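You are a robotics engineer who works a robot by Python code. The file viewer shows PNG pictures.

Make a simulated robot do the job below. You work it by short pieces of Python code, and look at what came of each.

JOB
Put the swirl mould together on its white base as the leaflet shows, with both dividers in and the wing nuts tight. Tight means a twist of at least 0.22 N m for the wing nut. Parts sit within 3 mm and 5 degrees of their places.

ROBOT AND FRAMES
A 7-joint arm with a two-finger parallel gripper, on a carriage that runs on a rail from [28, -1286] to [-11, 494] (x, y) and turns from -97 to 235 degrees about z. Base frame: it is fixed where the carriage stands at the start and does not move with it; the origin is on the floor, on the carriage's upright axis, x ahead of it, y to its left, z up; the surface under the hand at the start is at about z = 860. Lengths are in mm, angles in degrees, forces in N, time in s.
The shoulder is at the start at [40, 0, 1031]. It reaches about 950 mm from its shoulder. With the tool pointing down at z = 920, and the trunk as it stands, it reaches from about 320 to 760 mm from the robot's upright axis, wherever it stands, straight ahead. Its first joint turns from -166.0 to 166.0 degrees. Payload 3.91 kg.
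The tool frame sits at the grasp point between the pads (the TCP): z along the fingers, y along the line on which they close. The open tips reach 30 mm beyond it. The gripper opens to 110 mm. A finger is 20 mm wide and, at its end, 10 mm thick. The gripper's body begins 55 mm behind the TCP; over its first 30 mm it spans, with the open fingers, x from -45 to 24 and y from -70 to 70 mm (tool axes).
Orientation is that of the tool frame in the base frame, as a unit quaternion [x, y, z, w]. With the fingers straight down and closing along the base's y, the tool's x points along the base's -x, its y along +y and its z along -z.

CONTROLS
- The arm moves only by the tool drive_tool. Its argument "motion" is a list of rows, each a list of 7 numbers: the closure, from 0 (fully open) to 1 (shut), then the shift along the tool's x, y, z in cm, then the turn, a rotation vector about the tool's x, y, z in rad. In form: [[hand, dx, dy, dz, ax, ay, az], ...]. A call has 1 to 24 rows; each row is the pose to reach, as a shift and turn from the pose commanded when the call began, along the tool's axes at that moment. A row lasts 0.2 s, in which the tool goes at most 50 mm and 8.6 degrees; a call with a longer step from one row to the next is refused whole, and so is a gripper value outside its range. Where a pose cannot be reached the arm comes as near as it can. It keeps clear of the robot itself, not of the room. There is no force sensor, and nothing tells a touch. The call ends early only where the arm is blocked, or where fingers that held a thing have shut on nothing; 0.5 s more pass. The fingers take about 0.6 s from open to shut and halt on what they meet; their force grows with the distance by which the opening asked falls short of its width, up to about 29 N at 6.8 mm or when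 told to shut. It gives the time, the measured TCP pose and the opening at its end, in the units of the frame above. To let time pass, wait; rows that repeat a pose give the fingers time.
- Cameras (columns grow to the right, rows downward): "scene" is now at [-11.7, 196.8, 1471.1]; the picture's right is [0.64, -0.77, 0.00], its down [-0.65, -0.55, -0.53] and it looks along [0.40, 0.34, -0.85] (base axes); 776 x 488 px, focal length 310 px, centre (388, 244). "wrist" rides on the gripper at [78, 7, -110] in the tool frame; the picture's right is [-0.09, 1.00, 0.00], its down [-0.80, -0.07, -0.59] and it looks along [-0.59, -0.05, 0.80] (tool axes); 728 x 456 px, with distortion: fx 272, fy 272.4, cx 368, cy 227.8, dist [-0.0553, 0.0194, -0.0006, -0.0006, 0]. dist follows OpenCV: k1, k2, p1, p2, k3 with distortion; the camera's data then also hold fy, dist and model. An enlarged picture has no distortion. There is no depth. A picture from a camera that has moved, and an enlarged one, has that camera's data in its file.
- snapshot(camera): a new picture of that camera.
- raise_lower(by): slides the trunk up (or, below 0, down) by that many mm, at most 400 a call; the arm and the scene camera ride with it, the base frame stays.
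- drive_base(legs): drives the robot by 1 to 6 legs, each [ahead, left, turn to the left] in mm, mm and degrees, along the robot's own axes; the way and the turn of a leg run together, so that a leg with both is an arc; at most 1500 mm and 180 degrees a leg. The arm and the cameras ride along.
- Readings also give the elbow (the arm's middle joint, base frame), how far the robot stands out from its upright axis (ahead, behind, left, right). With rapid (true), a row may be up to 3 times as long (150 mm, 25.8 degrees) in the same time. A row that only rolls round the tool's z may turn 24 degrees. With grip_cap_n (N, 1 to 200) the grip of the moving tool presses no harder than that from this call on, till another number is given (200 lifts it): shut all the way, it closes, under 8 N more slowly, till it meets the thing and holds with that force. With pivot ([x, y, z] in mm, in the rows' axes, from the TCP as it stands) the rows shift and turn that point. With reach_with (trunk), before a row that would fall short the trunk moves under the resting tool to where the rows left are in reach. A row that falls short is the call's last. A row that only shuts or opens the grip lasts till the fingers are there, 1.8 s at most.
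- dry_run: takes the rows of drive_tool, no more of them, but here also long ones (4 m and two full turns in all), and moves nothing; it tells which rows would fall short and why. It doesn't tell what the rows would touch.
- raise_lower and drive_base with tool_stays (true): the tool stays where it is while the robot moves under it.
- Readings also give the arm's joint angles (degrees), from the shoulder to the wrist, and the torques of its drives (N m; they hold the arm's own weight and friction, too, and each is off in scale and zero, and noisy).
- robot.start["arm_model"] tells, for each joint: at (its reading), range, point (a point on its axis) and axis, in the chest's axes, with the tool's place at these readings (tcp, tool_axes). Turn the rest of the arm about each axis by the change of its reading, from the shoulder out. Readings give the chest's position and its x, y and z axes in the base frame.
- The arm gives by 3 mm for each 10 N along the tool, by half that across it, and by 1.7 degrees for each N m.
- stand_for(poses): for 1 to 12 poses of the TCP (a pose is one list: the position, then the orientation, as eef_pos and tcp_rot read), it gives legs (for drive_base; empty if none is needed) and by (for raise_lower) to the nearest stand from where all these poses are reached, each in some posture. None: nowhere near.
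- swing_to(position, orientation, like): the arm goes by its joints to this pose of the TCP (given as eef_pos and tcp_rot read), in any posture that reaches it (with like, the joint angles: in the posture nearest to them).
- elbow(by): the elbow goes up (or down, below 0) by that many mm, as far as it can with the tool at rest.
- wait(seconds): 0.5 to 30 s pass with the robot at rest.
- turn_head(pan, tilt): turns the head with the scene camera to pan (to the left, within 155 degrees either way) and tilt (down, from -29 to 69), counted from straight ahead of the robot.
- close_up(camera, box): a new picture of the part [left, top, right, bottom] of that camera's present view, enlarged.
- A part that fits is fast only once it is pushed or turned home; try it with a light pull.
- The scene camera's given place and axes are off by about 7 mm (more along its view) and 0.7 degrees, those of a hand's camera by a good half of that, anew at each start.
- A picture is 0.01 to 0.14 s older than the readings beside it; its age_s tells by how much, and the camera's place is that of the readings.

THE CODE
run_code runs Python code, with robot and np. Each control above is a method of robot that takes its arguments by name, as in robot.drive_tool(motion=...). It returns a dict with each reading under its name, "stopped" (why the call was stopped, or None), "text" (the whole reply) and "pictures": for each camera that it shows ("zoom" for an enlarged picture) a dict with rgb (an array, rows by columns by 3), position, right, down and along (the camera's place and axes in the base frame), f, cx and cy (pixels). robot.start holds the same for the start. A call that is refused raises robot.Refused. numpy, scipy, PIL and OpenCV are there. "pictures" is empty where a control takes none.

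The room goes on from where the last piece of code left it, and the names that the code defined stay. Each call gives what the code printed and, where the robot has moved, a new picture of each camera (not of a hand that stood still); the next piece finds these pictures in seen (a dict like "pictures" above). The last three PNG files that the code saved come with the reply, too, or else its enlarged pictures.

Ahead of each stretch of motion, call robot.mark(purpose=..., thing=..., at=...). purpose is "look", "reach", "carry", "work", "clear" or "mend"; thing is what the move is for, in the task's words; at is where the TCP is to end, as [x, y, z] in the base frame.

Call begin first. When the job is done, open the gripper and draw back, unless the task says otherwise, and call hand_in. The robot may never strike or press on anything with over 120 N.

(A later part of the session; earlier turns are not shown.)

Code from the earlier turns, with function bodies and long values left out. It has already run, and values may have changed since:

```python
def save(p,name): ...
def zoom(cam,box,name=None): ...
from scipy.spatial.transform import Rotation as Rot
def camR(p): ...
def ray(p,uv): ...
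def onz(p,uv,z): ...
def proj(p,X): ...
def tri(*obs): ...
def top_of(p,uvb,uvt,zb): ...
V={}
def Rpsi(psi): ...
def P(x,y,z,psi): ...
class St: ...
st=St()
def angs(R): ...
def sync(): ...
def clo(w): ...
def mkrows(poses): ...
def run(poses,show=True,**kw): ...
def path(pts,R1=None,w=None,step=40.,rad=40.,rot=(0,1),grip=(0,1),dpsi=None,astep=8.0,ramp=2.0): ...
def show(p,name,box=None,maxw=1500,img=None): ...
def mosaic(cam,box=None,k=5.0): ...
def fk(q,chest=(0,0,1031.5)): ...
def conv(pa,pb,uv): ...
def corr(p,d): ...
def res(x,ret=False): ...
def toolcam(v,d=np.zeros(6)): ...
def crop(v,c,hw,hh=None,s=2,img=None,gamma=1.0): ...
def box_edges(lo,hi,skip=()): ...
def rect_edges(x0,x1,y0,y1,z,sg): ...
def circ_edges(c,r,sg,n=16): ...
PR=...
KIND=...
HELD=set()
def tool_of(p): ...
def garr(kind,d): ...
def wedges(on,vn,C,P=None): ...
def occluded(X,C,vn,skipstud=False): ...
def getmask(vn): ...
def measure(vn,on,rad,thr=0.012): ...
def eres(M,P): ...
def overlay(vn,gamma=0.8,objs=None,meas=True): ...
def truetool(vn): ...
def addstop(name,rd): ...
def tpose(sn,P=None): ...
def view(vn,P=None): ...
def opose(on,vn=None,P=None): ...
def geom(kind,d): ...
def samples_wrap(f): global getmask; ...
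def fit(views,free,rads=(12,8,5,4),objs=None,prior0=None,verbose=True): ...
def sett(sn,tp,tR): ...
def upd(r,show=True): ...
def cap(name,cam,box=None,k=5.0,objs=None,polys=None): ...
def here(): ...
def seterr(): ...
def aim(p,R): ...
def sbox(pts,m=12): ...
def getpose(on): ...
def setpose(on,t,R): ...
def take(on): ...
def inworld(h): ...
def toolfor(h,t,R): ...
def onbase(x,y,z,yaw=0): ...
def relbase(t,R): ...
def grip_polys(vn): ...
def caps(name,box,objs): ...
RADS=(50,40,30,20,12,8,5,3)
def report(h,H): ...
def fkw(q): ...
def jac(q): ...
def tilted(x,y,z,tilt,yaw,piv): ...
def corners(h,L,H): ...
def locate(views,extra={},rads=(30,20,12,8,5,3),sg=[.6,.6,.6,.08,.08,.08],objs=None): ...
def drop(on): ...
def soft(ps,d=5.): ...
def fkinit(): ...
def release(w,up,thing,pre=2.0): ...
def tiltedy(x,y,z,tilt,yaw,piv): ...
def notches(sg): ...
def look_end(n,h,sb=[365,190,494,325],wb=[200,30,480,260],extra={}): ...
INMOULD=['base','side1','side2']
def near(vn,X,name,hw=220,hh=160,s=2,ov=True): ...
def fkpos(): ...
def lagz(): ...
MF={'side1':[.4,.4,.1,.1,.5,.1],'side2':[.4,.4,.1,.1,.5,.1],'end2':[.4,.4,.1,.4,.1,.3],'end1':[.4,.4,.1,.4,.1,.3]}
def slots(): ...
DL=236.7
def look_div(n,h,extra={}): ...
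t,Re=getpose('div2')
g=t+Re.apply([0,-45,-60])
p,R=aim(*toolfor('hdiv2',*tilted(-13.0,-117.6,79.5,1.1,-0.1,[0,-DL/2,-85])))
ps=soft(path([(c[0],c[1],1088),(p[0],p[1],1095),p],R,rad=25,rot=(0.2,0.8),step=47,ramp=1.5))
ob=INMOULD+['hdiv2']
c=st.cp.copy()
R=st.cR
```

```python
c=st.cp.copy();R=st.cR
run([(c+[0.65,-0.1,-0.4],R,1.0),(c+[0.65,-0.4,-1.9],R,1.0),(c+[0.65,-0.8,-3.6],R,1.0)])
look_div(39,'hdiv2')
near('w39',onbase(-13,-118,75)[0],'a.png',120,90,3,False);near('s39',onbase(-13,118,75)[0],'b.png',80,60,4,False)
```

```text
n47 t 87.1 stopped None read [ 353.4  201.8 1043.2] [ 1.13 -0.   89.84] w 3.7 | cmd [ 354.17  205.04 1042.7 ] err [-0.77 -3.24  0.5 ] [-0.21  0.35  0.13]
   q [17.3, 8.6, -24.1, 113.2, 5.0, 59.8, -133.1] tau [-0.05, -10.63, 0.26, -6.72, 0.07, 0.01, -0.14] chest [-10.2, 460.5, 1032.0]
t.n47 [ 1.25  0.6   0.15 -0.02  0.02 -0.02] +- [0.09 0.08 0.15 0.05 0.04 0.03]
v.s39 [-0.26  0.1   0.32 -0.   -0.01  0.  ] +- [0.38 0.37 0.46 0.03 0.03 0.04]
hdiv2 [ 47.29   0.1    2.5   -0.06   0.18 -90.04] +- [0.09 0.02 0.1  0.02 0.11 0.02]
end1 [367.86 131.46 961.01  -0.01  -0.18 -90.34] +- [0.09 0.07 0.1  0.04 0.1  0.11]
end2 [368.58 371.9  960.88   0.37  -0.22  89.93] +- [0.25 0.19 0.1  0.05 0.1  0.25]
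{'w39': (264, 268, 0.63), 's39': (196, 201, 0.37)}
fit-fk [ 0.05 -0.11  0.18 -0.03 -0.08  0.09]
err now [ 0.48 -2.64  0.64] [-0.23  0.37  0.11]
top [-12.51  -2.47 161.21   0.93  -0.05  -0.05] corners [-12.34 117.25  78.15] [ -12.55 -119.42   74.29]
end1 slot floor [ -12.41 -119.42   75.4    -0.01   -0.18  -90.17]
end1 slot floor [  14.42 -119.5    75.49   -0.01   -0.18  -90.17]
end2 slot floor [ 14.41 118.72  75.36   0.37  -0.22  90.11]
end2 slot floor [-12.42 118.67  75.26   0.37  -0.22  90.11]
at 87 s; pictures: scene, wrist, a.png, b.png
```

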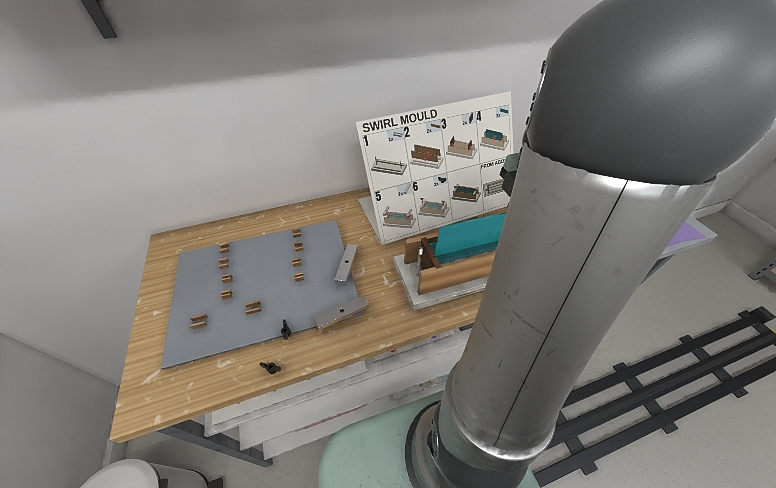

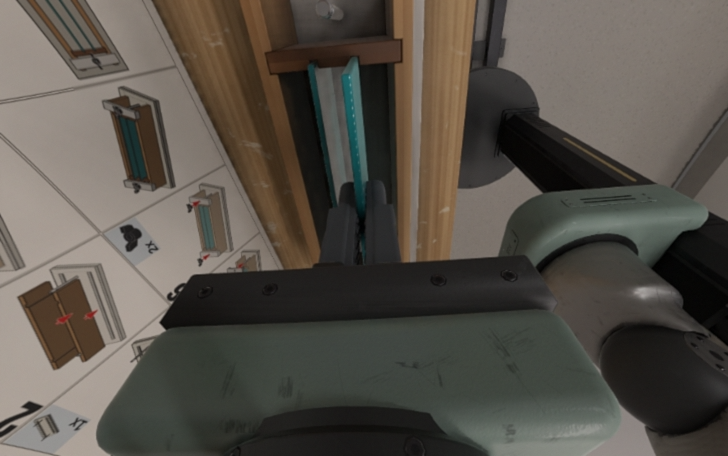

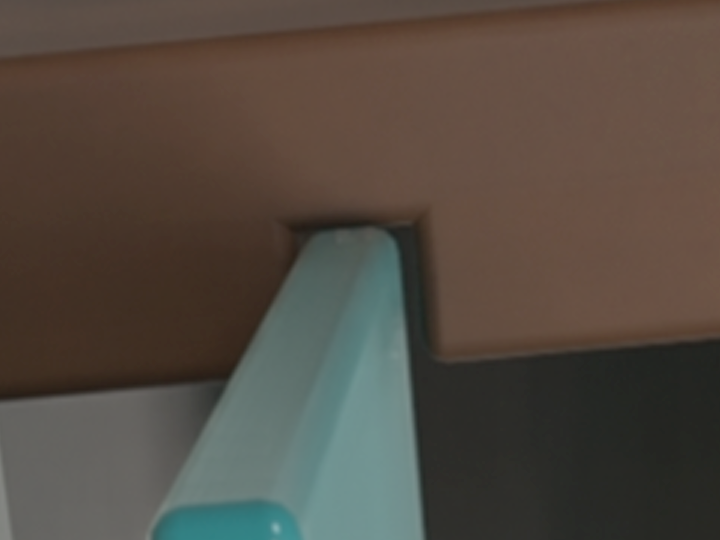

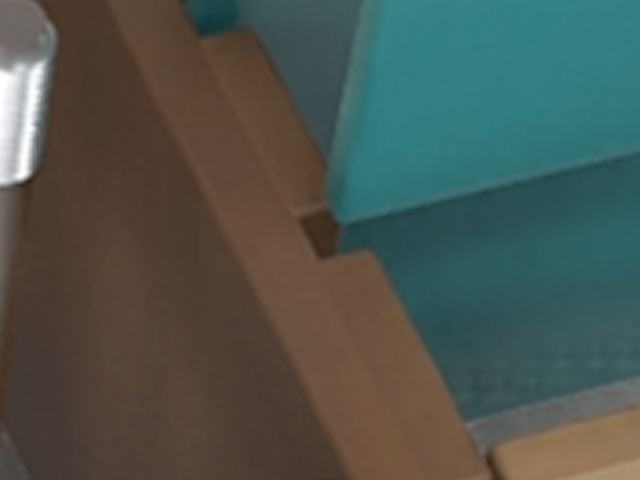

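```python
c=st.cp.copy();R=st.cR;rx=lambda a:Rot.from_euler('x',a,degrees=True)
run([(c+[-0.2,0.7,-0.6],R,1.0),(c+[-0.25,0.95,-3.0],rx(-0.2)*R,1.0),(c+[-0.3,1.5,-6.5],rx(-0.55)*R,1.0)]);print('lag',lagz())
look_div(40,'hdiv2')
near('s40',onbase(-13,118,75)[0],'b.png',80,60,4,False)
t,R=inworld('hdiv2');zs=[relbase(t+R.apply([0,s*DL/2,-85]),R)[2] for s in(1,-1)]
if max(zs)<72:
    ps=[aim(*toolfor('hdiv2',*tilted(-12.9,-118.5,z,0,-0.08,[0,-DL/2,-85])))+(1.0,) for z in(61,47,31,16,6,2,-1.3)]
    run(ps);print('lag',lagz())
    look_div(41,'hdiv2');show(V['w41'],'a.png',img=overlay('w41'),maxw=1100);show(V['s41'],'c.png',img=overlay('s41'))
```

```text
n48 t 88.2 stopped None read [ 355.   204.1 1035.7] [ 1.13  0.16 89.84] w 3.7 | cmd [ 353.87  206.54 1036.2 ] err [ 1.13 -2.44 -0.5 ] [0.34 0.51 0.13]
   q [17.2, 9.1, -23.9, 114.0, 5.1, 58.7, -132.9] tau [-1.17, -11.27, 0.8, -6.38, 0.22, 0.09, -0.07] chest [-10.3, 460.5, 1032.0]
lag -1.0828211877635567
t.n48 [ 0.55  0.3  -0.35  0.08  0.08 -0.  ] +- [0.09 0.09 0.15 0.05 0.05 0.03]
v.s40 [-0.09  0.04  0.35  0.    0.01 -0.01] +- [0.38 0.37 0.46 0.03 0.03 0.04]
hdiv2 [ 47.29   0.1    2.51  -0.07   0.21 -90.04] +- [0.08 0.02 0.1  0.02 0.1  0.02]
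end1 [367.87 131.92 961.03  -0.04  -0.19 -90.43] +- [0.09 0.07 0.1  0.05 0.1  0.1 ]
end2 [368.67 372.28 960.88   0.37  -0.22  89.89] +- [0.26 0.2  0.1  0.05 0.1  0.25]
{'w40': (253, 267, 0.87), 's40': (192, 195, 0.5)}
fit-fk [ 0.49 -0.37  0.19  0.06 -0.08  0.12]
err now [ 1.69 -2.14 -0.85] [0.42 0.59 0.12]
top [-11.61  -0.47 153.3    1.     0.18  -0.04] corners [-11.79 119.34  70.38] [ -11.96 -117.32   66.25]
end1 slot floor [ -12.4  -118.94   75.42   -0.04   -0.19  -90.26]
end1 slot floor [  14.43 -119.06   75.51   -0.04   -0.19  -90.26]
end2 slot floor [ 14.5  119.08  75.36   0.37  -0.22  90.07]
end2 slot floor [-12.33 119.05  75.25   0.37  -0.22  90.07]
n49 t 90.0 stopped None read [353.2 205.8 969.8] [ 0.16 -0.   89.84] w 3.7 | cmd [352.56 206.81 967.43] err [ 0.64 -1.01  2.37] [0.37 0.53 0.17]
   q [15.5, 14.5, -26.2, 119.9, 8.7, 47.4, -136.3] tau [0.47, -11.89, -0.5, -6.02, 0.07, -0.05, -0.17] chest [-10.2, 460.6, 1031.8]
lag 2.7205076822066303
t.n49 [ 0.82 -0.64 -0.48 -0.1   0.17  0.06] +- [0.05 0.05 0.11 0.05 0.05 0.04]
v.s41 [-0.27 -0.12  0.18  0.02 -0.   -0.04] +- [0.38 0.38 0.47 0.03 0.03 0.05]
hdiv2 [ 47.29   0.1    2.51  -0.06   0.34 -90.04] +- [0.09 0.02 0.1  0.02 0.22 0.02]
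end1 [366.84 131.59 961.05  -0.02  -0.18 -90.23] +- [0.07 0.06 0.1  0.04 0.1  0.08]
end2 [368.45 371.73 960.88   0.36  -0.23  89.86] +- [0.3  0.21 0.1  0.05 0.1  0.26]
{'w41': (190, 218, 0.82), 's41': (169, 170, 0.48)}
fit-fk [ 0.79 -0.1   0.63 -0.02  0.12  0.12]
err now [ 1.46 -1.65  1.9 ] [0.27 0.7  0.22]
top [-13.2    0.34  86.32  -0.28   0.11   0.02] corners [-13.41 118.27   0.75] [ -13.32 -118.42    1.89]
end1 slot floor [ -13.43 -119.33   75.44   -0.02   -0.18  -90.05]
end1 slot floor [  13.4  -119.35   75.52   -0.02   -0.18  -90.05]
end2 slot floor [ 14.28 118.53  75.36   0.36  -0.22  90.03]
end2 slot floor [-12.55 118.51  75.26   0.36  -0.22  90.03]
a.png scale 0.7437 box None full (1420, 1479, 3)
c.png scale 1 box None full (780, 775, 3)
at 90 s; pictures: scene, wrist, b.png, a.png, c.png
```

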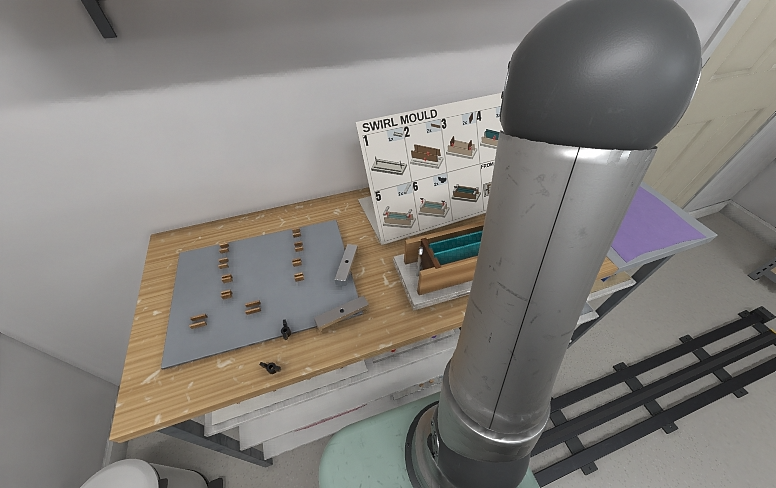

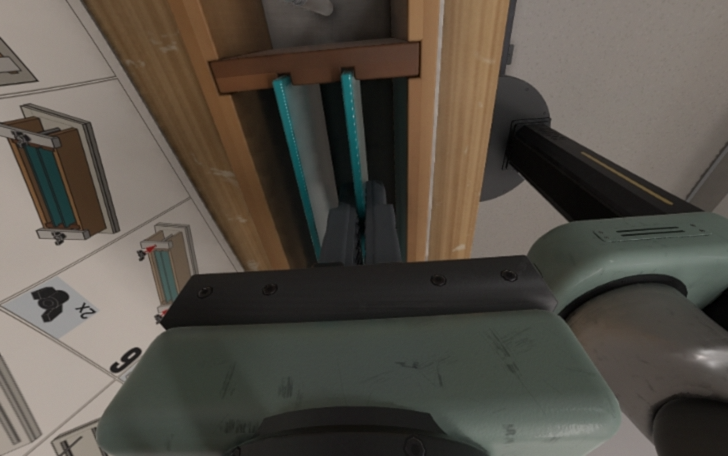

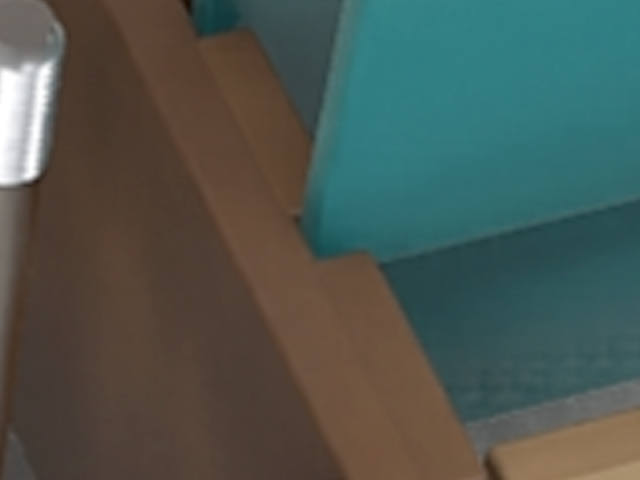

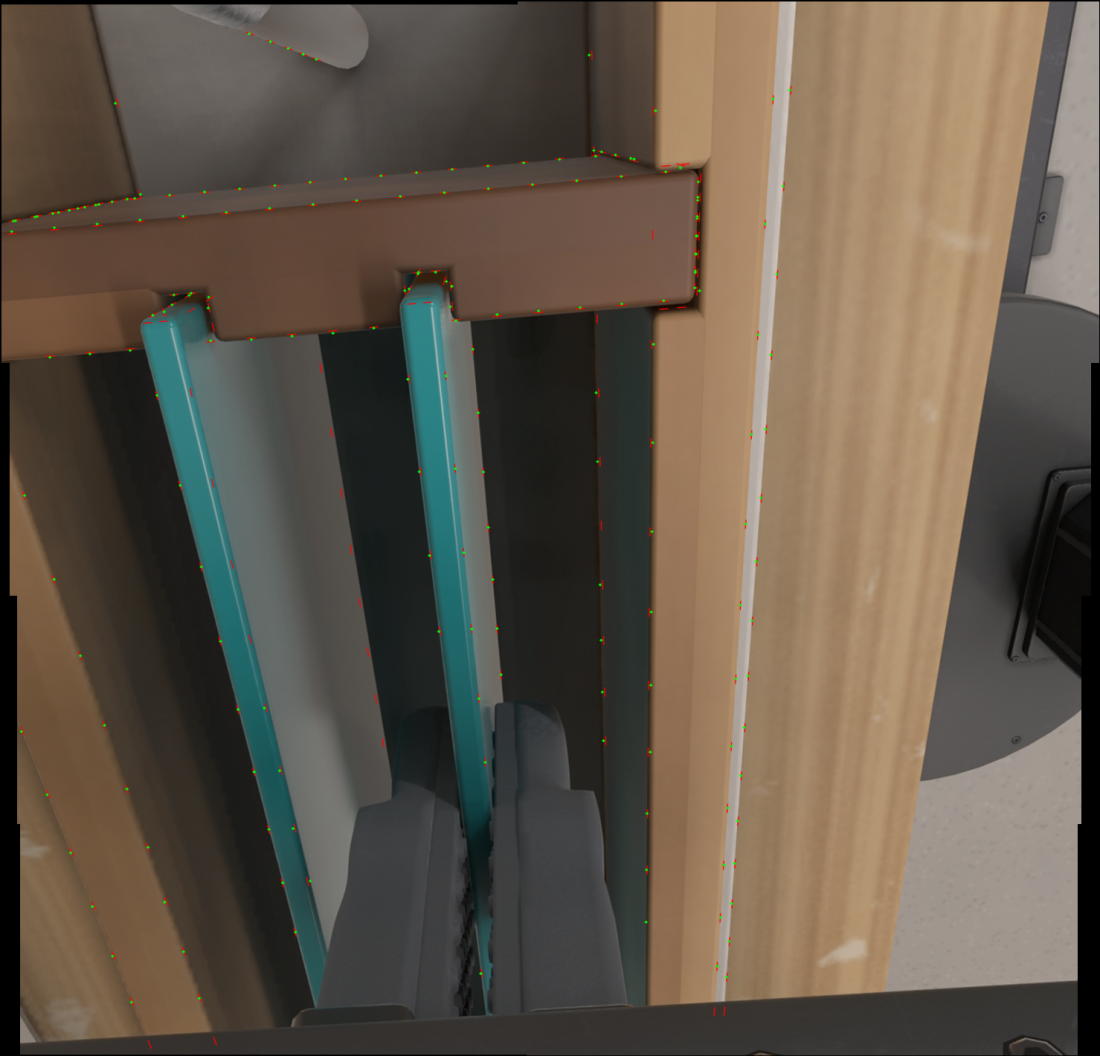

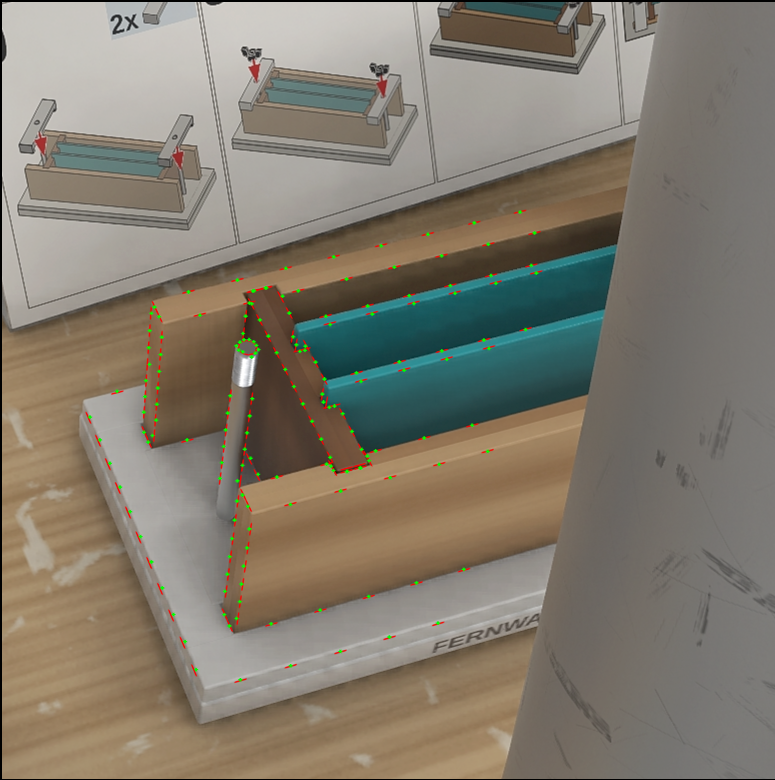

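```python
drop('div2');INMOULD.append('div2');setpose('div2',*onbase(-13.2,0.2,85.3,0))
release(14,58,'second divider',2)
def grasp_pose(on,inhand):
    h='h'+on;KIND[h]=KIND[on];HELD.add(h);PR[h]=np.array(inhand,float);return toolfor(h,*getpose(on))
g,Rg=grasp_pose('bar1',[0,0,-20,0,0,-90]);print(g,angs(Rg))
st.ep=np.array([0.8,-1.0,1.0]);st.eR=Rot.from_rotvec([0.0,0.45,0.1],degrees=True)
p,R=aim(g+Rg.apply([0,0,-30]),Rg)
robot.mark(purpose='reach',thing='first clamp bar',at=[float(x) for x in g])
ps=path([(350,250,1040),(336,470,1038),(p[0],p[1]-4,985),p],R,w=44,rad=50,rot=(0.0,0.85),step=46,ramp=1.5)
assert all(a[2]>1030 or a[1]<350 or a[1]>450 for a,b,_ in ps)
run(ps)
cap('w42','wrist',[100,0,600,275],objs=['bar1','bar2','nutA','nutB'])
caps('s42',[250,230,390,385],['bar1','bar2','nutA','nutB'])
locate(['w42','s42'],{'bar1':[.5,.5,.3,.5,.5,.3],'bar2':[.5,.5,.3,.5,.5,.3],'D.bar':[.3,.2,.4,.1,1,1]},rads=RADS)
g,Rg=grasp_pose('bar1',[0,0,-20,0,0,-90]);print(g,angs(Rg))
show(V['w42'],'a.png',img=overlay('w42'),maxw=1700)
```

```text
n50 t 91.3 stopped None read [ 352.8  204.9 1027.6] [ 0.08  0.08 89.84] w 13.7 | cmd [ 352.56  206.81 1025.43] err [ 0.24 -1.91  2.17] [0.29 0.61 0.17]
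   q [14.3, 9.2, -26.6, 115.6, 5.0, 56.3, -132.8] tau [-0.04, -10.07, -0.01, -6.97, 0.03, 0.12, -0.12] chest [-10.2, 460.5, 1031.7]
[333.39 579.71 903.32] [  4.06   0.48 102.35]
n51 t 94.1 stopped None read [333.6 576.1 935.1] [  4.1    0.52 102.32] w 42.4 | cmd [332.84 578.59 932.25] err [ 0.76 -2.49  2.85] [0.03 0.5  0.08]
   q [-14.1, 6.0, 3.7, 137.4, 6.4, 36.1, -89.2] tau [0.28, -9.09, 0.49, -5.18, 0.06, -0.07, -0.1] chest [-10.1, 460.6, 1031.8]
t.n51 [ 0.42  0.35 -0.61  0.04  0.09 -0.06] +- [0.22 0.27 0.33 0.08 0.07 0.07]
v.s42 [-0.3   0.17  0.32 -0.01 -0.01 -0.01] +- [0.39 0.39 0.45 0.03 0.03 0.04]
bar1 [333.22 580.97 883.24   4.32   0.68  12.35] +- [0.21 0.2  0.24 0.21 0.4  0.1 ]
bar2 [458.3  542.47 883.23   2.18   3.39  62.21] +- [0.3  0.26 0.25 0.35 0.3  0.17]
D.bar [115.69  26.15  12.24   4.82   6.92   5.89] +- [0.19 0.09 0.18 0.05 0.19 0.47]
{'w42': (164, 166, 0.32), 's42': (124, 126, 0.32)}
fit-fk [ 0.27  0.88  0.71 -0.03 -0.1   0.09]
err now [ 1.18 -2.14  2.24] [0.08 0.59 0.02]
[333.45 579.46 903.18] [  4.32   0.68 102.35]
a.png scale 0.6508 box None full (1431, 2612, 3)
at 94 s; pictures: scene, wrist, a.png
```

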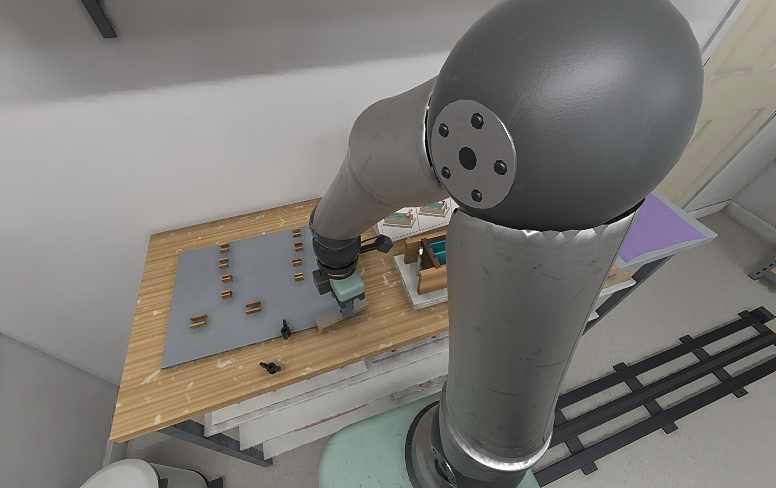

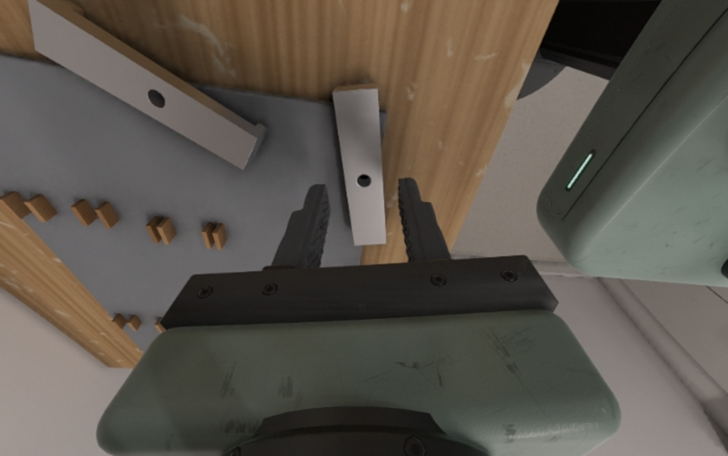

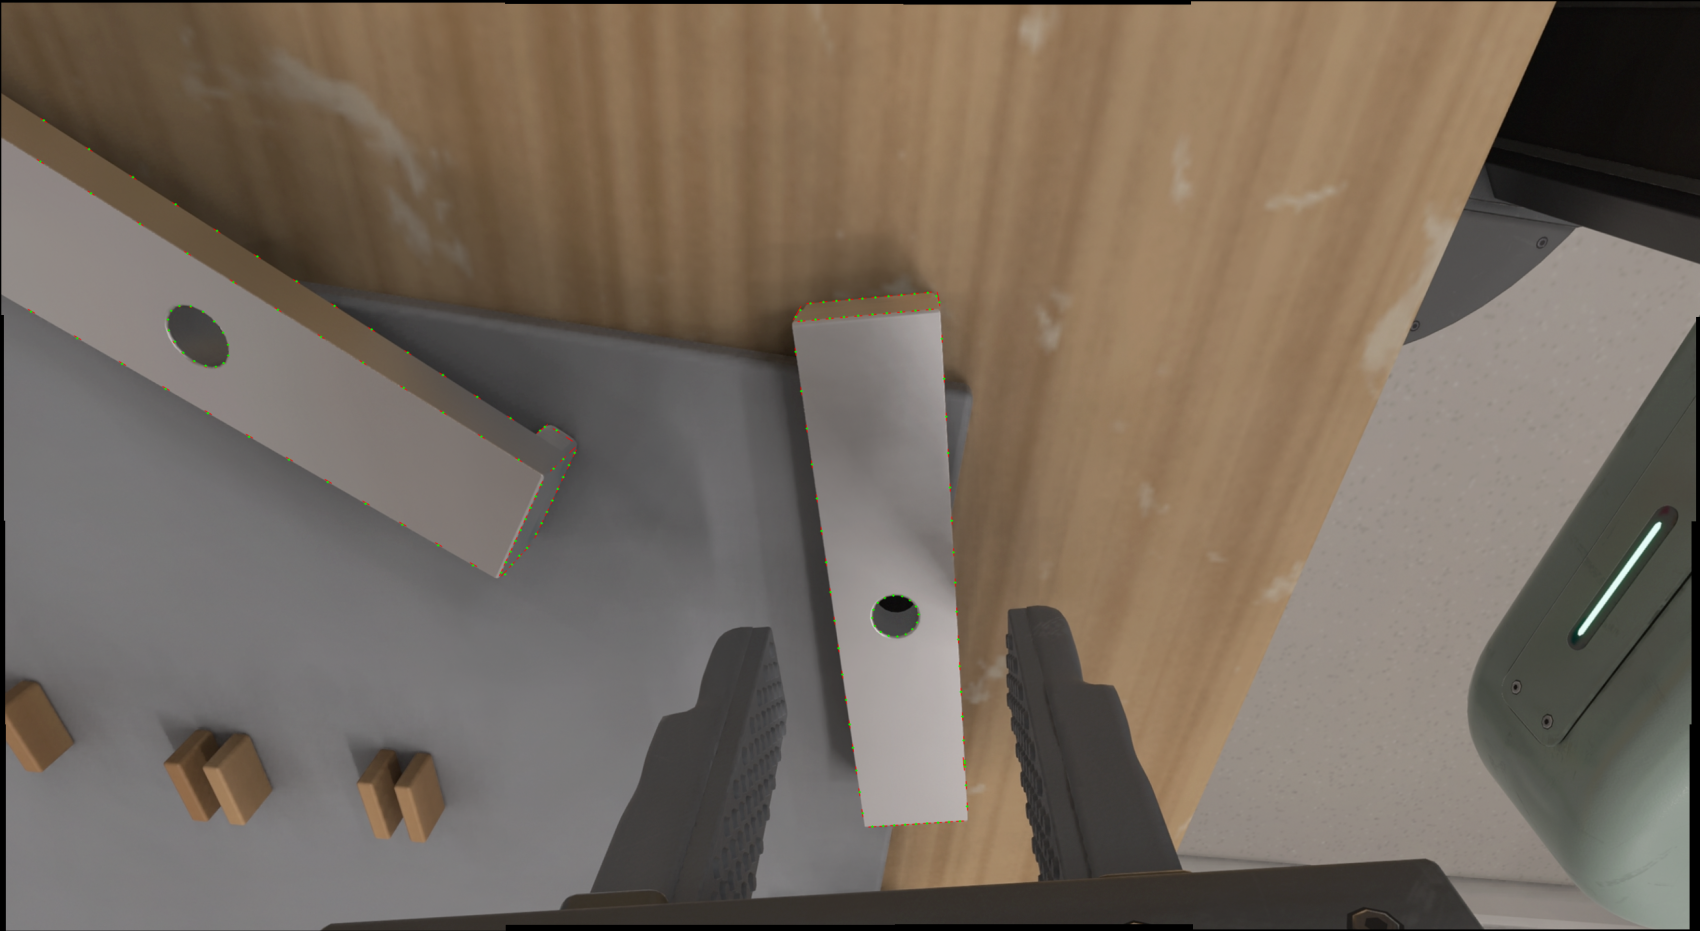

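```python
st.ep=np.array([1.6,-1.9,1.3])
p,R=aim(g,Rg)
run(soft(path([p],R,step=20,rot=(0,0.6),w=38),4)+[(p,R,1.0)])
cap('w43','wrist',[100,0,500,275],objs=['bar1','bar2'])
caps('s43',[250,230,390,385],['bar1','bar2','nutA','nutB'])
locate(['w43','s43'],{'bar1':[1,1,.5,.5,.5,.5]},rads=RADS)
take('bar1')
show(V['w43'],'a.png',img=overlay('w43'),maxw=1200)
```

```text
n52 t 95.6 stopped None read [333.7 578.2 903.1] [  4.1    0.52 102.32] w 25.1 | cmd [331.85 581.36 901.88] err [ 1.85 -3.16  1.22] [-0.14  0.44 -0.02]
   q [-14.3, 10.5, 4.2, 139.0, 6.8, 30.0, -89.3] tau [-0.19, -8.93, 1.1, -4.67, 0.02, 0.0, -0.07] chest [-10.2, 460.5, 1031.8]
t.n52 [-1.13  0.75 -0.9   0.04  0.12 -0.05] +- [0.11 0.15 0.22 0.08 0.07 0.06]
v.s43 [-0.3   0.14  0.36  0.   -0.01 -0.01] +- [0.39 0.39 0.45 0.03 0.03 0.04]
bar1 [332.28 580.79 883.12   4.4    0.95  12.39] +- [0.12 0.15 0.26 0.22 0.39 0.09]
{'w43': (132, 138, 0.25), 's43': (113, 115, 0.31)}
fit-fk [ 0.57  0.36  0.08 -0.04 -0.1   0.07]
err now [ 0.71 -2.42  0.32] [-0.1   0.55 -0.07]
hbar1 [  0.47  -0.02 -19.17   0.25  -0.32 -89.87]
a.png scale 0.5725 box None full (1429, 2096, 3)
at 96 s; pictures: scene, wrist, a.png
```

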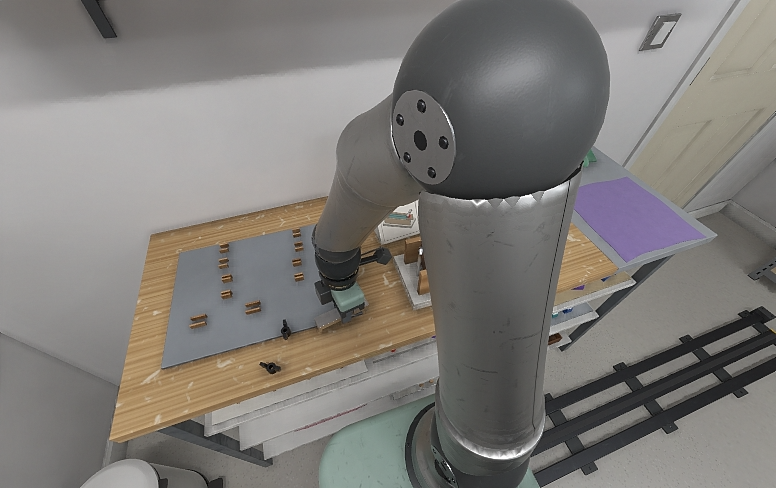

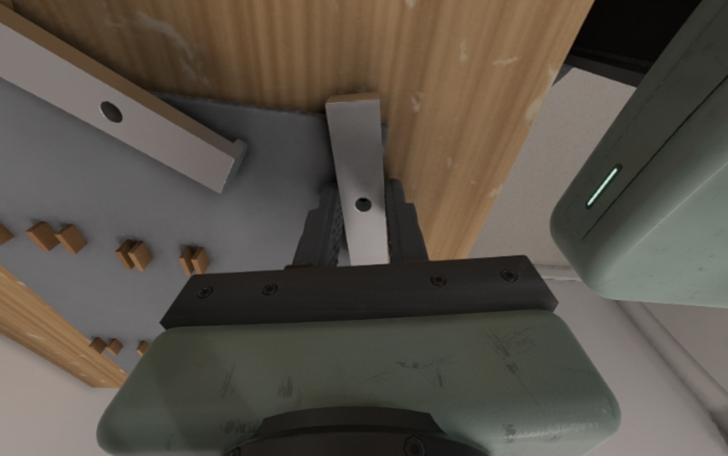

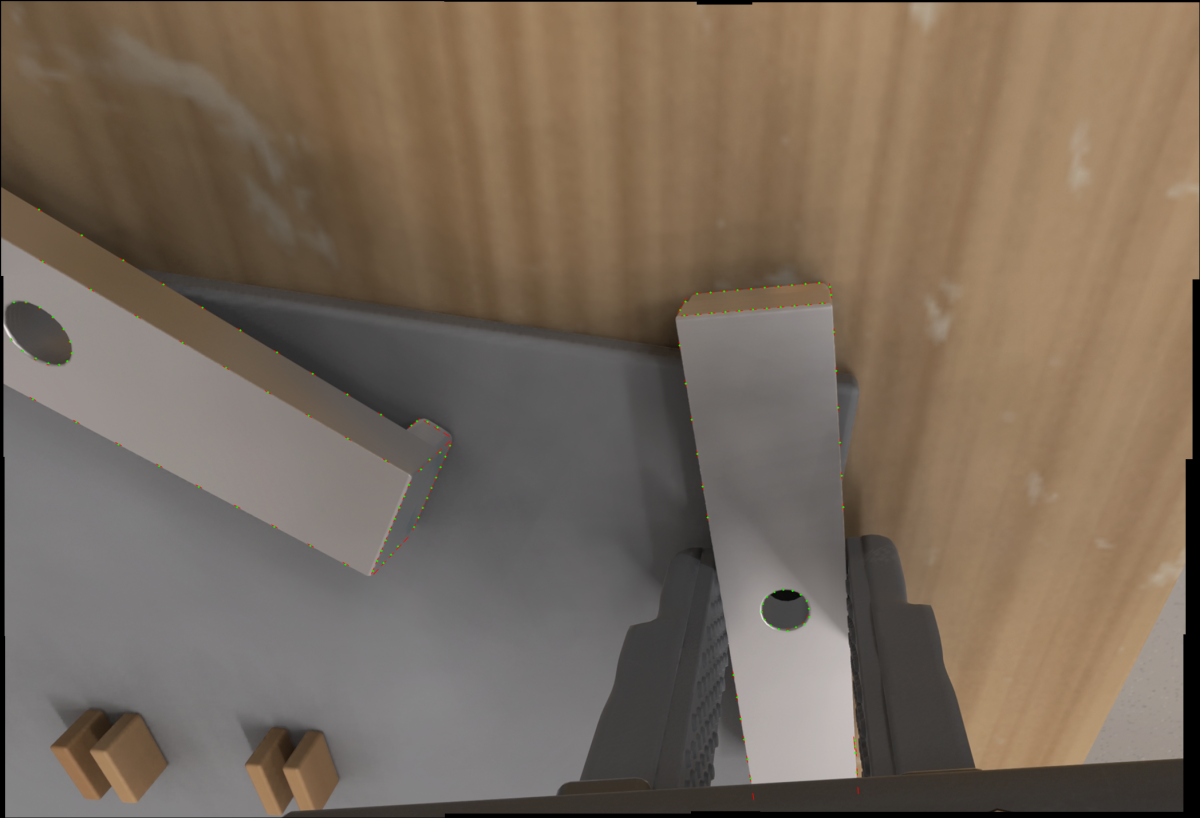

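```python
PR['hbar1'][[1,3,5]]=[0.05,0.0,-89.97]
st.ep=np.array([0.2,-2.6,1.0]);st.eR=Rot.from_rotvec([0.05,0.4,0.1],degrees=True)
p,R=aim(*toolfor('hbar1',*onbase(0,-144,117,-90)))
c=st.cp
ps=soft(path([(c[0],c[1],1010),(342,490,1056),(p[0],p[1],1058),p],R,rad=30,rot=(0.12,0.85),step=47,ramp=1.5))
assert all(a[2]>1045 or a[1]<300 or a[1]>490 for a,b,_ in ps)
robot.mark(purpose='carry',thing='first clamp bar',at=[367,108,992])
run(ps)
ob=INMOULD+['hbar1']
cap('w44','wrist',[260,20,728,275],objs=ob)
caps('s44',[380,205,509,320],list(INMOULD))
MF['div2']=[.4,.4,.5,.3,.4,.1]
locate(['w44','s44'],dict(MF,hbar1=[.3,.1,.3,.2,.4,.1]),rads=RADS);report('hbar1',12)
def status():
    for o in INMOULD[1:]: print(o,relbase(*getpose(o)))
status()
show(V['w44'],'a.png',img=overlay('w44'),maxw=1700)
```

```text
n53 t 99.8 stopped None read [ 367.1  108.5 1019.7] [-0.23  0.46 -0.23] w 25.1 | cmd [ 366.22  110.62 1020.73] err [ 0.88 -2.12 -1.03] [-0.18  0.54  0.07]
   q [23.8, 21.2, -28.1, 101.9, 10.8, 59.9, -55.2] tau [-0.76, -15.13, -0.75, -6.91, -0.08, 0.0, -0.12] chest [-10.2, 460.5, 1032.1]
t.n53 [ 1.11 -0.27 -0.3   0.04  0.    0.03] +- [0.15 0.16 0.22 0.05 0.06 0.03]
v.s44 [-0.27 -0.09  0.19  0.02 -0.   -0.03] +- [0.38 0.38 0.47 0.03 0.03 0.04]
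side1 [411.64 251.85 960.72   0.02  -0.    -0.14] +- [0.13 0.2  0.09 0.07 0.37 0.07]
side2 [323.62 252.16 960.99  -0.07   0.42 179.8 ] +- [0.1  0.15 0.1  0.09 0.33 0.05]
end2 [368.   371.59 960.86   0.37  -0.19  89.77] +- [0.13 0.18 0.09 0.05 0.09 0.23]
end1 [366.47 131.32 961.05  -0.03  -0.18 -90.32] +- [0.15 0.14 0.1  0.05 0.1  0.18]
div1 [381.57 252.04 970.83  -0.1   -0.24  -0.26] +- [0.17 0.34 0.25 0.13 0.28 0.07]
div2 [354.4  251.89 970.49  -0.27   0.    -0.26] +- [0.18 0.18 0.38 0.16 0.09 0.06]
hbar1 [  0.59  -0.02 -19.35   0.01   0.19 -89.95] +- [0.06 0.05 0.18 0.2  0.23 0.06]
{'w44': (395, 403, 0.49), 's44': (181, 181, 0.44)}
fit-fk [ 0.37 -1.09  1.12 -0.09 -0.11  0.01]
err now [ 1.99 -2.4  -1.33] [-0.13  0.54  0.1 ]
top [   1.85 -143.92  114.48   -0.18    0.65  -89.97] bottom [   1.72 -143.95  102.48]
side1 [44.42 -0.09 75.16  0.02 -0.    0.03]
side2 [-43.6   -0.04  75.43  -0.07   0.42 179.97]
end2 [  0.42 119.52  75.3    0.37  -0.19  89.94]
end1 [  -0.39 -120.75   75.48   -0.03   -0.18  -90.14]
div1 [14.35  0.02 85.26 -0.1  -0.24 -0.08]
div2 [-12.82  -0.22  84.92  -0.27   0.    -0.09]
a.png scale 0.6973 box None full (1327, 2438, 3)
at 100 s; pictures: scene, wrist, a.png
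```

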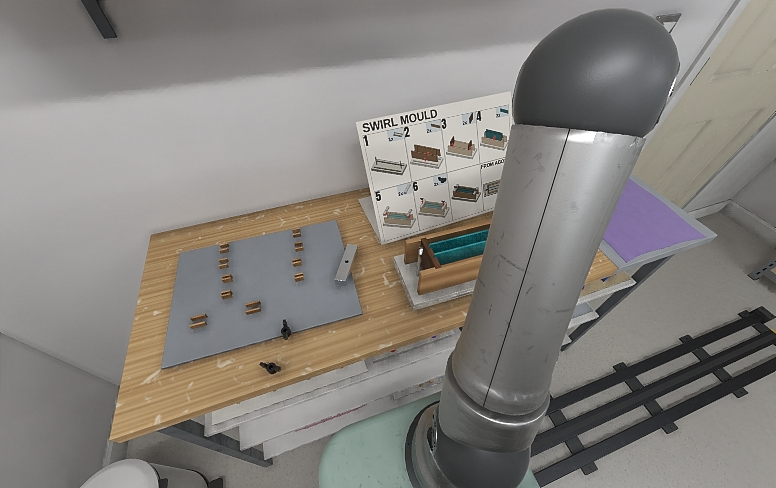

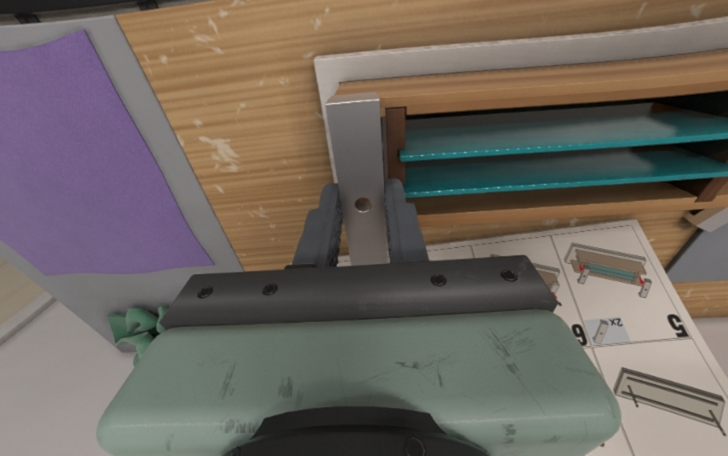

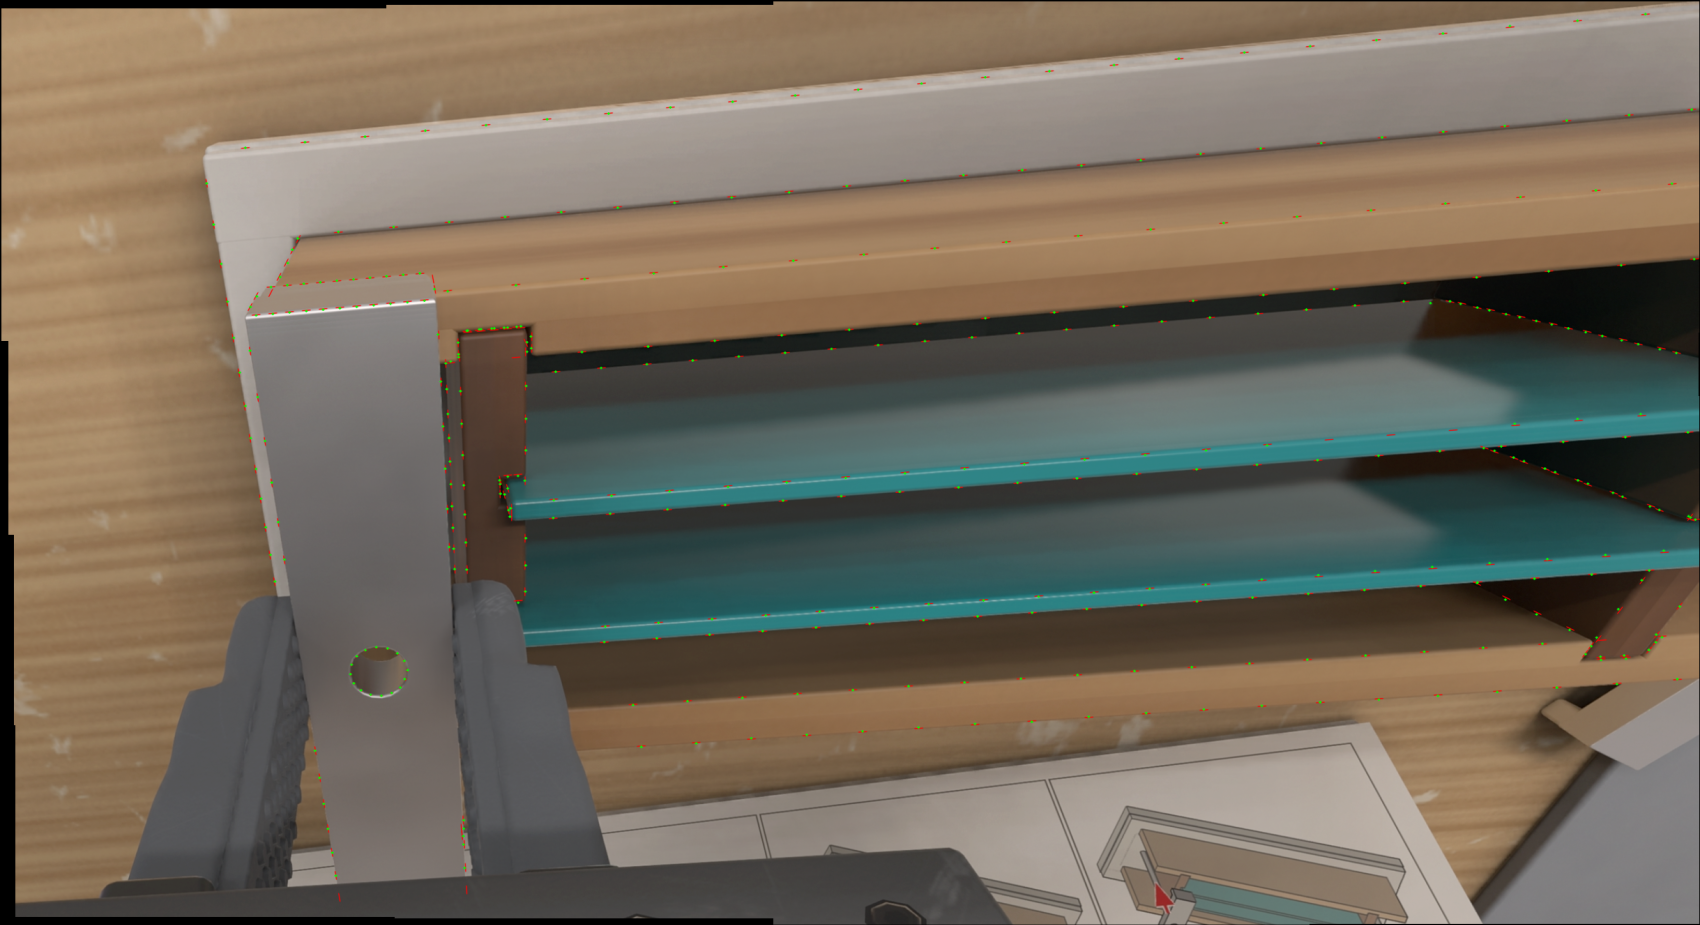

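```python
ps=[aim(*toolfor('hbar1',*onbase(0,-144.1,z,-90)))+(1.0,) for z in(113.7,112,109.5)]
run(ps);print('lag',lagz())
if lagz()<2:
    run([aim(*toolfor('hbar1',*onbase(0.1,-144.1,z,-90)))+(1.0,) for z in(104,98.5,95.5)])
cap('w45','wrist',[260,20,728,275],objs=ob)
locate(['w45'],dict(side1=MF['side1'],side2=MF['side2'],hbar1=[.3,.1,.3,.2,.4,.1]));report('hbar1',12)
def walls(y):
    for o in('side1','side2'):
        t,R=getpose(o);print(o,'outer face',[relbase(t+R.apply([6,s*abs(y),0]),R)[:3] for s in(1,-1) if relbase(t+R.apply([6,s*abs(y),0]),R)[1]*y>0])
walls(-144)
near('w45',onbase(-20,-144,95)[0],'a.png',350,400,1.3)
```

```text
n54 t 100.9 stopped None read [ 365.6  108.4 1016. ] [ 0.23 -0.23 -0.23] w 25.1 | cmd [ 364.15  110.39 1015.74] err [ 1.45 -1.99  0.26] [0.1 0.5 0.1]
   q [24.5, 21.1, -27.9, 102.5, 11.6, 59.1, -56.1] tau [-0.41, -15.13, -1.04, -6.82, -0.03, -0.04, -0.09] chest [-10.2, 460.5, 1032.1]
lag 1.631131724486977
n55 t 101.8 stopped None read [ 365.5  108.6 1001.9] [ 0.23 -0.23 -0.23] w 25.1 | cmd [ 364.25  110.39 1001.74] err [ 1.25 -1.79  0.16] [0.1 0.5 0.1]
   q [24.9, 22.1, -27.5, 103.7, 12.2, 57.1, -56.7] tau [-0.65, -14.9, -1.01, -6.6, -0.13, 0.14, -0.06] chest [-10.2, 460.5, 1032.1]
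t.n55 [ 0.15 -1.36 -0.86 -0.07 -0.02  0.05] +- [0.1  0.07 0.16 0.04 0.05 0.02]
side1 [411.74 251.79 960.72   0.02  -0.3   -0.15] +- [0.12 0.33 0.1  0.08 0.42 0.07]
side2 [323.56 252.16 960.98  -0.03   0.27 179.78] +- [0.07 0.12 0.1  0.09 0.4  0.05]
hbar1 [  0.85  -0.03 -19.37   0.01   0.66 -89.94] +- [0.09 0.05 0.24 0.19 0.28 0.07]
{'w45': (357, 367, 0.67)}
fit-fk [ 0.92 -0.75  0.62 -0.02 -0.14  0.11]
err now [ 1.4  -3.15 -0.7 ] [0.03 0.48 0.15]
top [  -0.2  -144.81   96.11    0.17    0.42  -89.94] bottom [  -0.29 -144.77   84.11]
side1 outer face [array([  50.57, -144.15,   75.14])]
side2 outer face [array([ -49.79, -144.04,   75.53])]
at 102 s; pictures: scene, wrist, a.png
```

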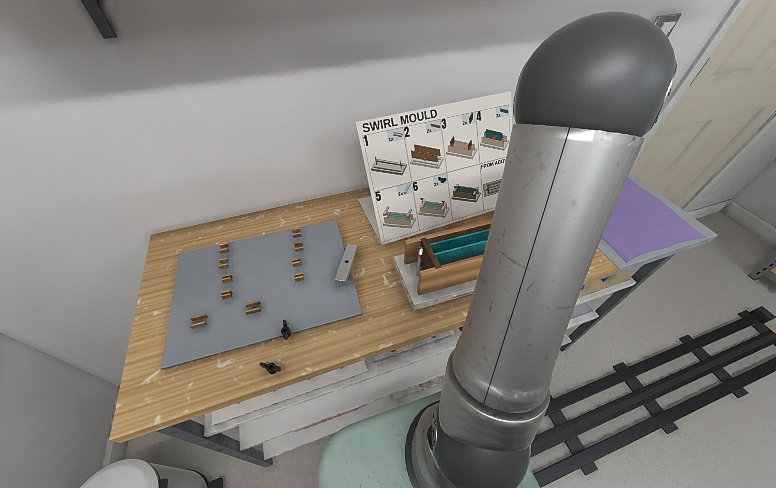

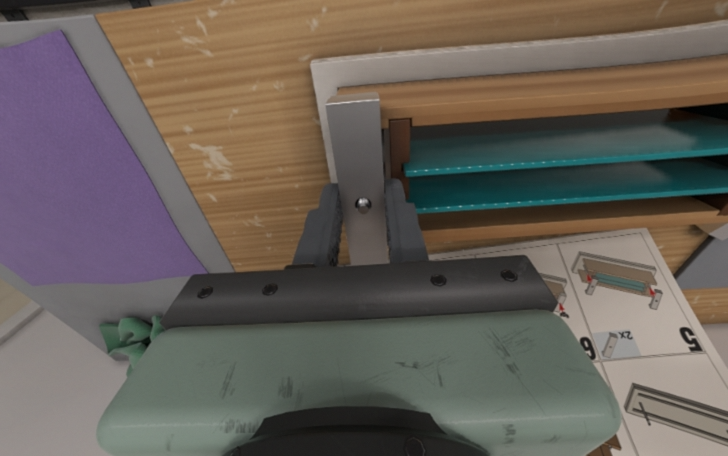

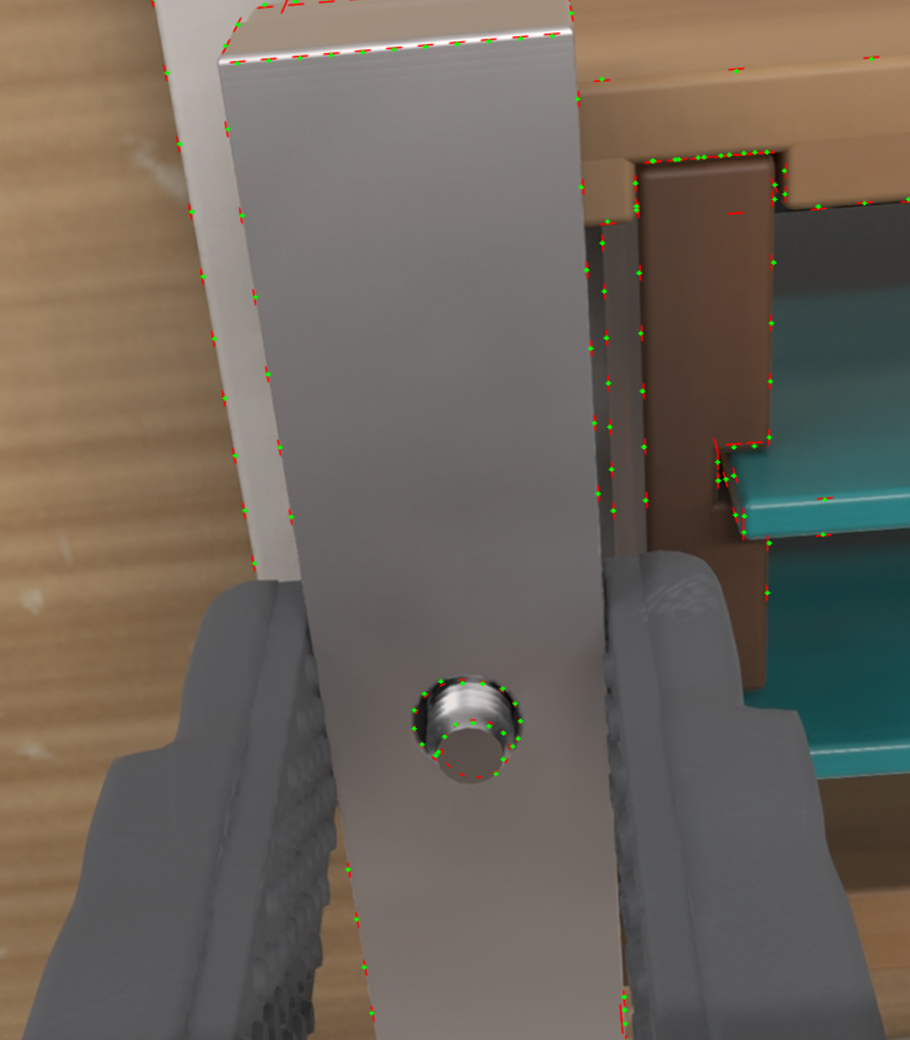

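```python
run([aim(*toolfor('hbar1',*onbase(0.4,-144.7,z,-90)))+(1.0,) for z in(94.3,91.5,88.5,86.0)]);print('lag',lagz())
cap('w46','wrist',[260,20,728,275],objs=ob)
locate(['w46'],dict(side1=MF['side1'],side2=MF['side2'],hbar1=[.3,.1,.3,.2,.4,.1]));report('hbar1',12)
walls(-144)
near('w46',onbase(-25,-144,90)[0],'a.png',350,400,1.3)
```

```text
n56 t 103.0 stopped None read [365.3 107.5 995.6] [-0.   -0.34 -0.11] w 25.1 | cmd [364.71 110.55 991.63] err [ 0.59 -3.05  3.97] [0.05 0.8  0.27]
   q [25.1, 22.7, -27.2, 104.2, 12.7, 55.7, -57.0] tau [-0.49, -12.93, -0.91, -6.13, -0.01, 0.01, -0.07] chest [-10.3, 460.6, 1032.1]
lag 2.277122047209218
t.n56 [ 1.22 -0.58 -2.44 -0.09  0.01 -0.11] +- [0.11 0.06 0.16 0.04 0.05 0.02]
side1 [411.65 251.56 960.72   0.01  -0.49  -0.15] +- [0.12 0.17 0.1  0.08 0.41 0.07]
side2 [323.29 251.96 960.98  -0.03   0.22 179.76] +- [0.08 0.11 0.1  0.09 0.41 0.05]
hbar1 [  0.82  -0.05 -19.42   0.02   1.12 -89.94] +- [0.07 0.05 0.23 0.2  0.25 0.07]
{'w46': (337, 353, 0.71)}
fit-fk [ 0.09 -0.52  0.56 -0.04  0.07  0.05]
err now [ 1.81 -3.64  1.54] [-0.04  0.81  0.16]
top [   0.67 -145.24   88.18   -0.07    0.78  -90.  ] bottom [   0.51 -145.25   76.18]
side1 outer face [array([  50.5 , -144.38,   75.19])]
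side2 outer face [array([ -50.09, -144.24,   75.51])]
at 103 s; pictures: scene, wrist, a.png
```

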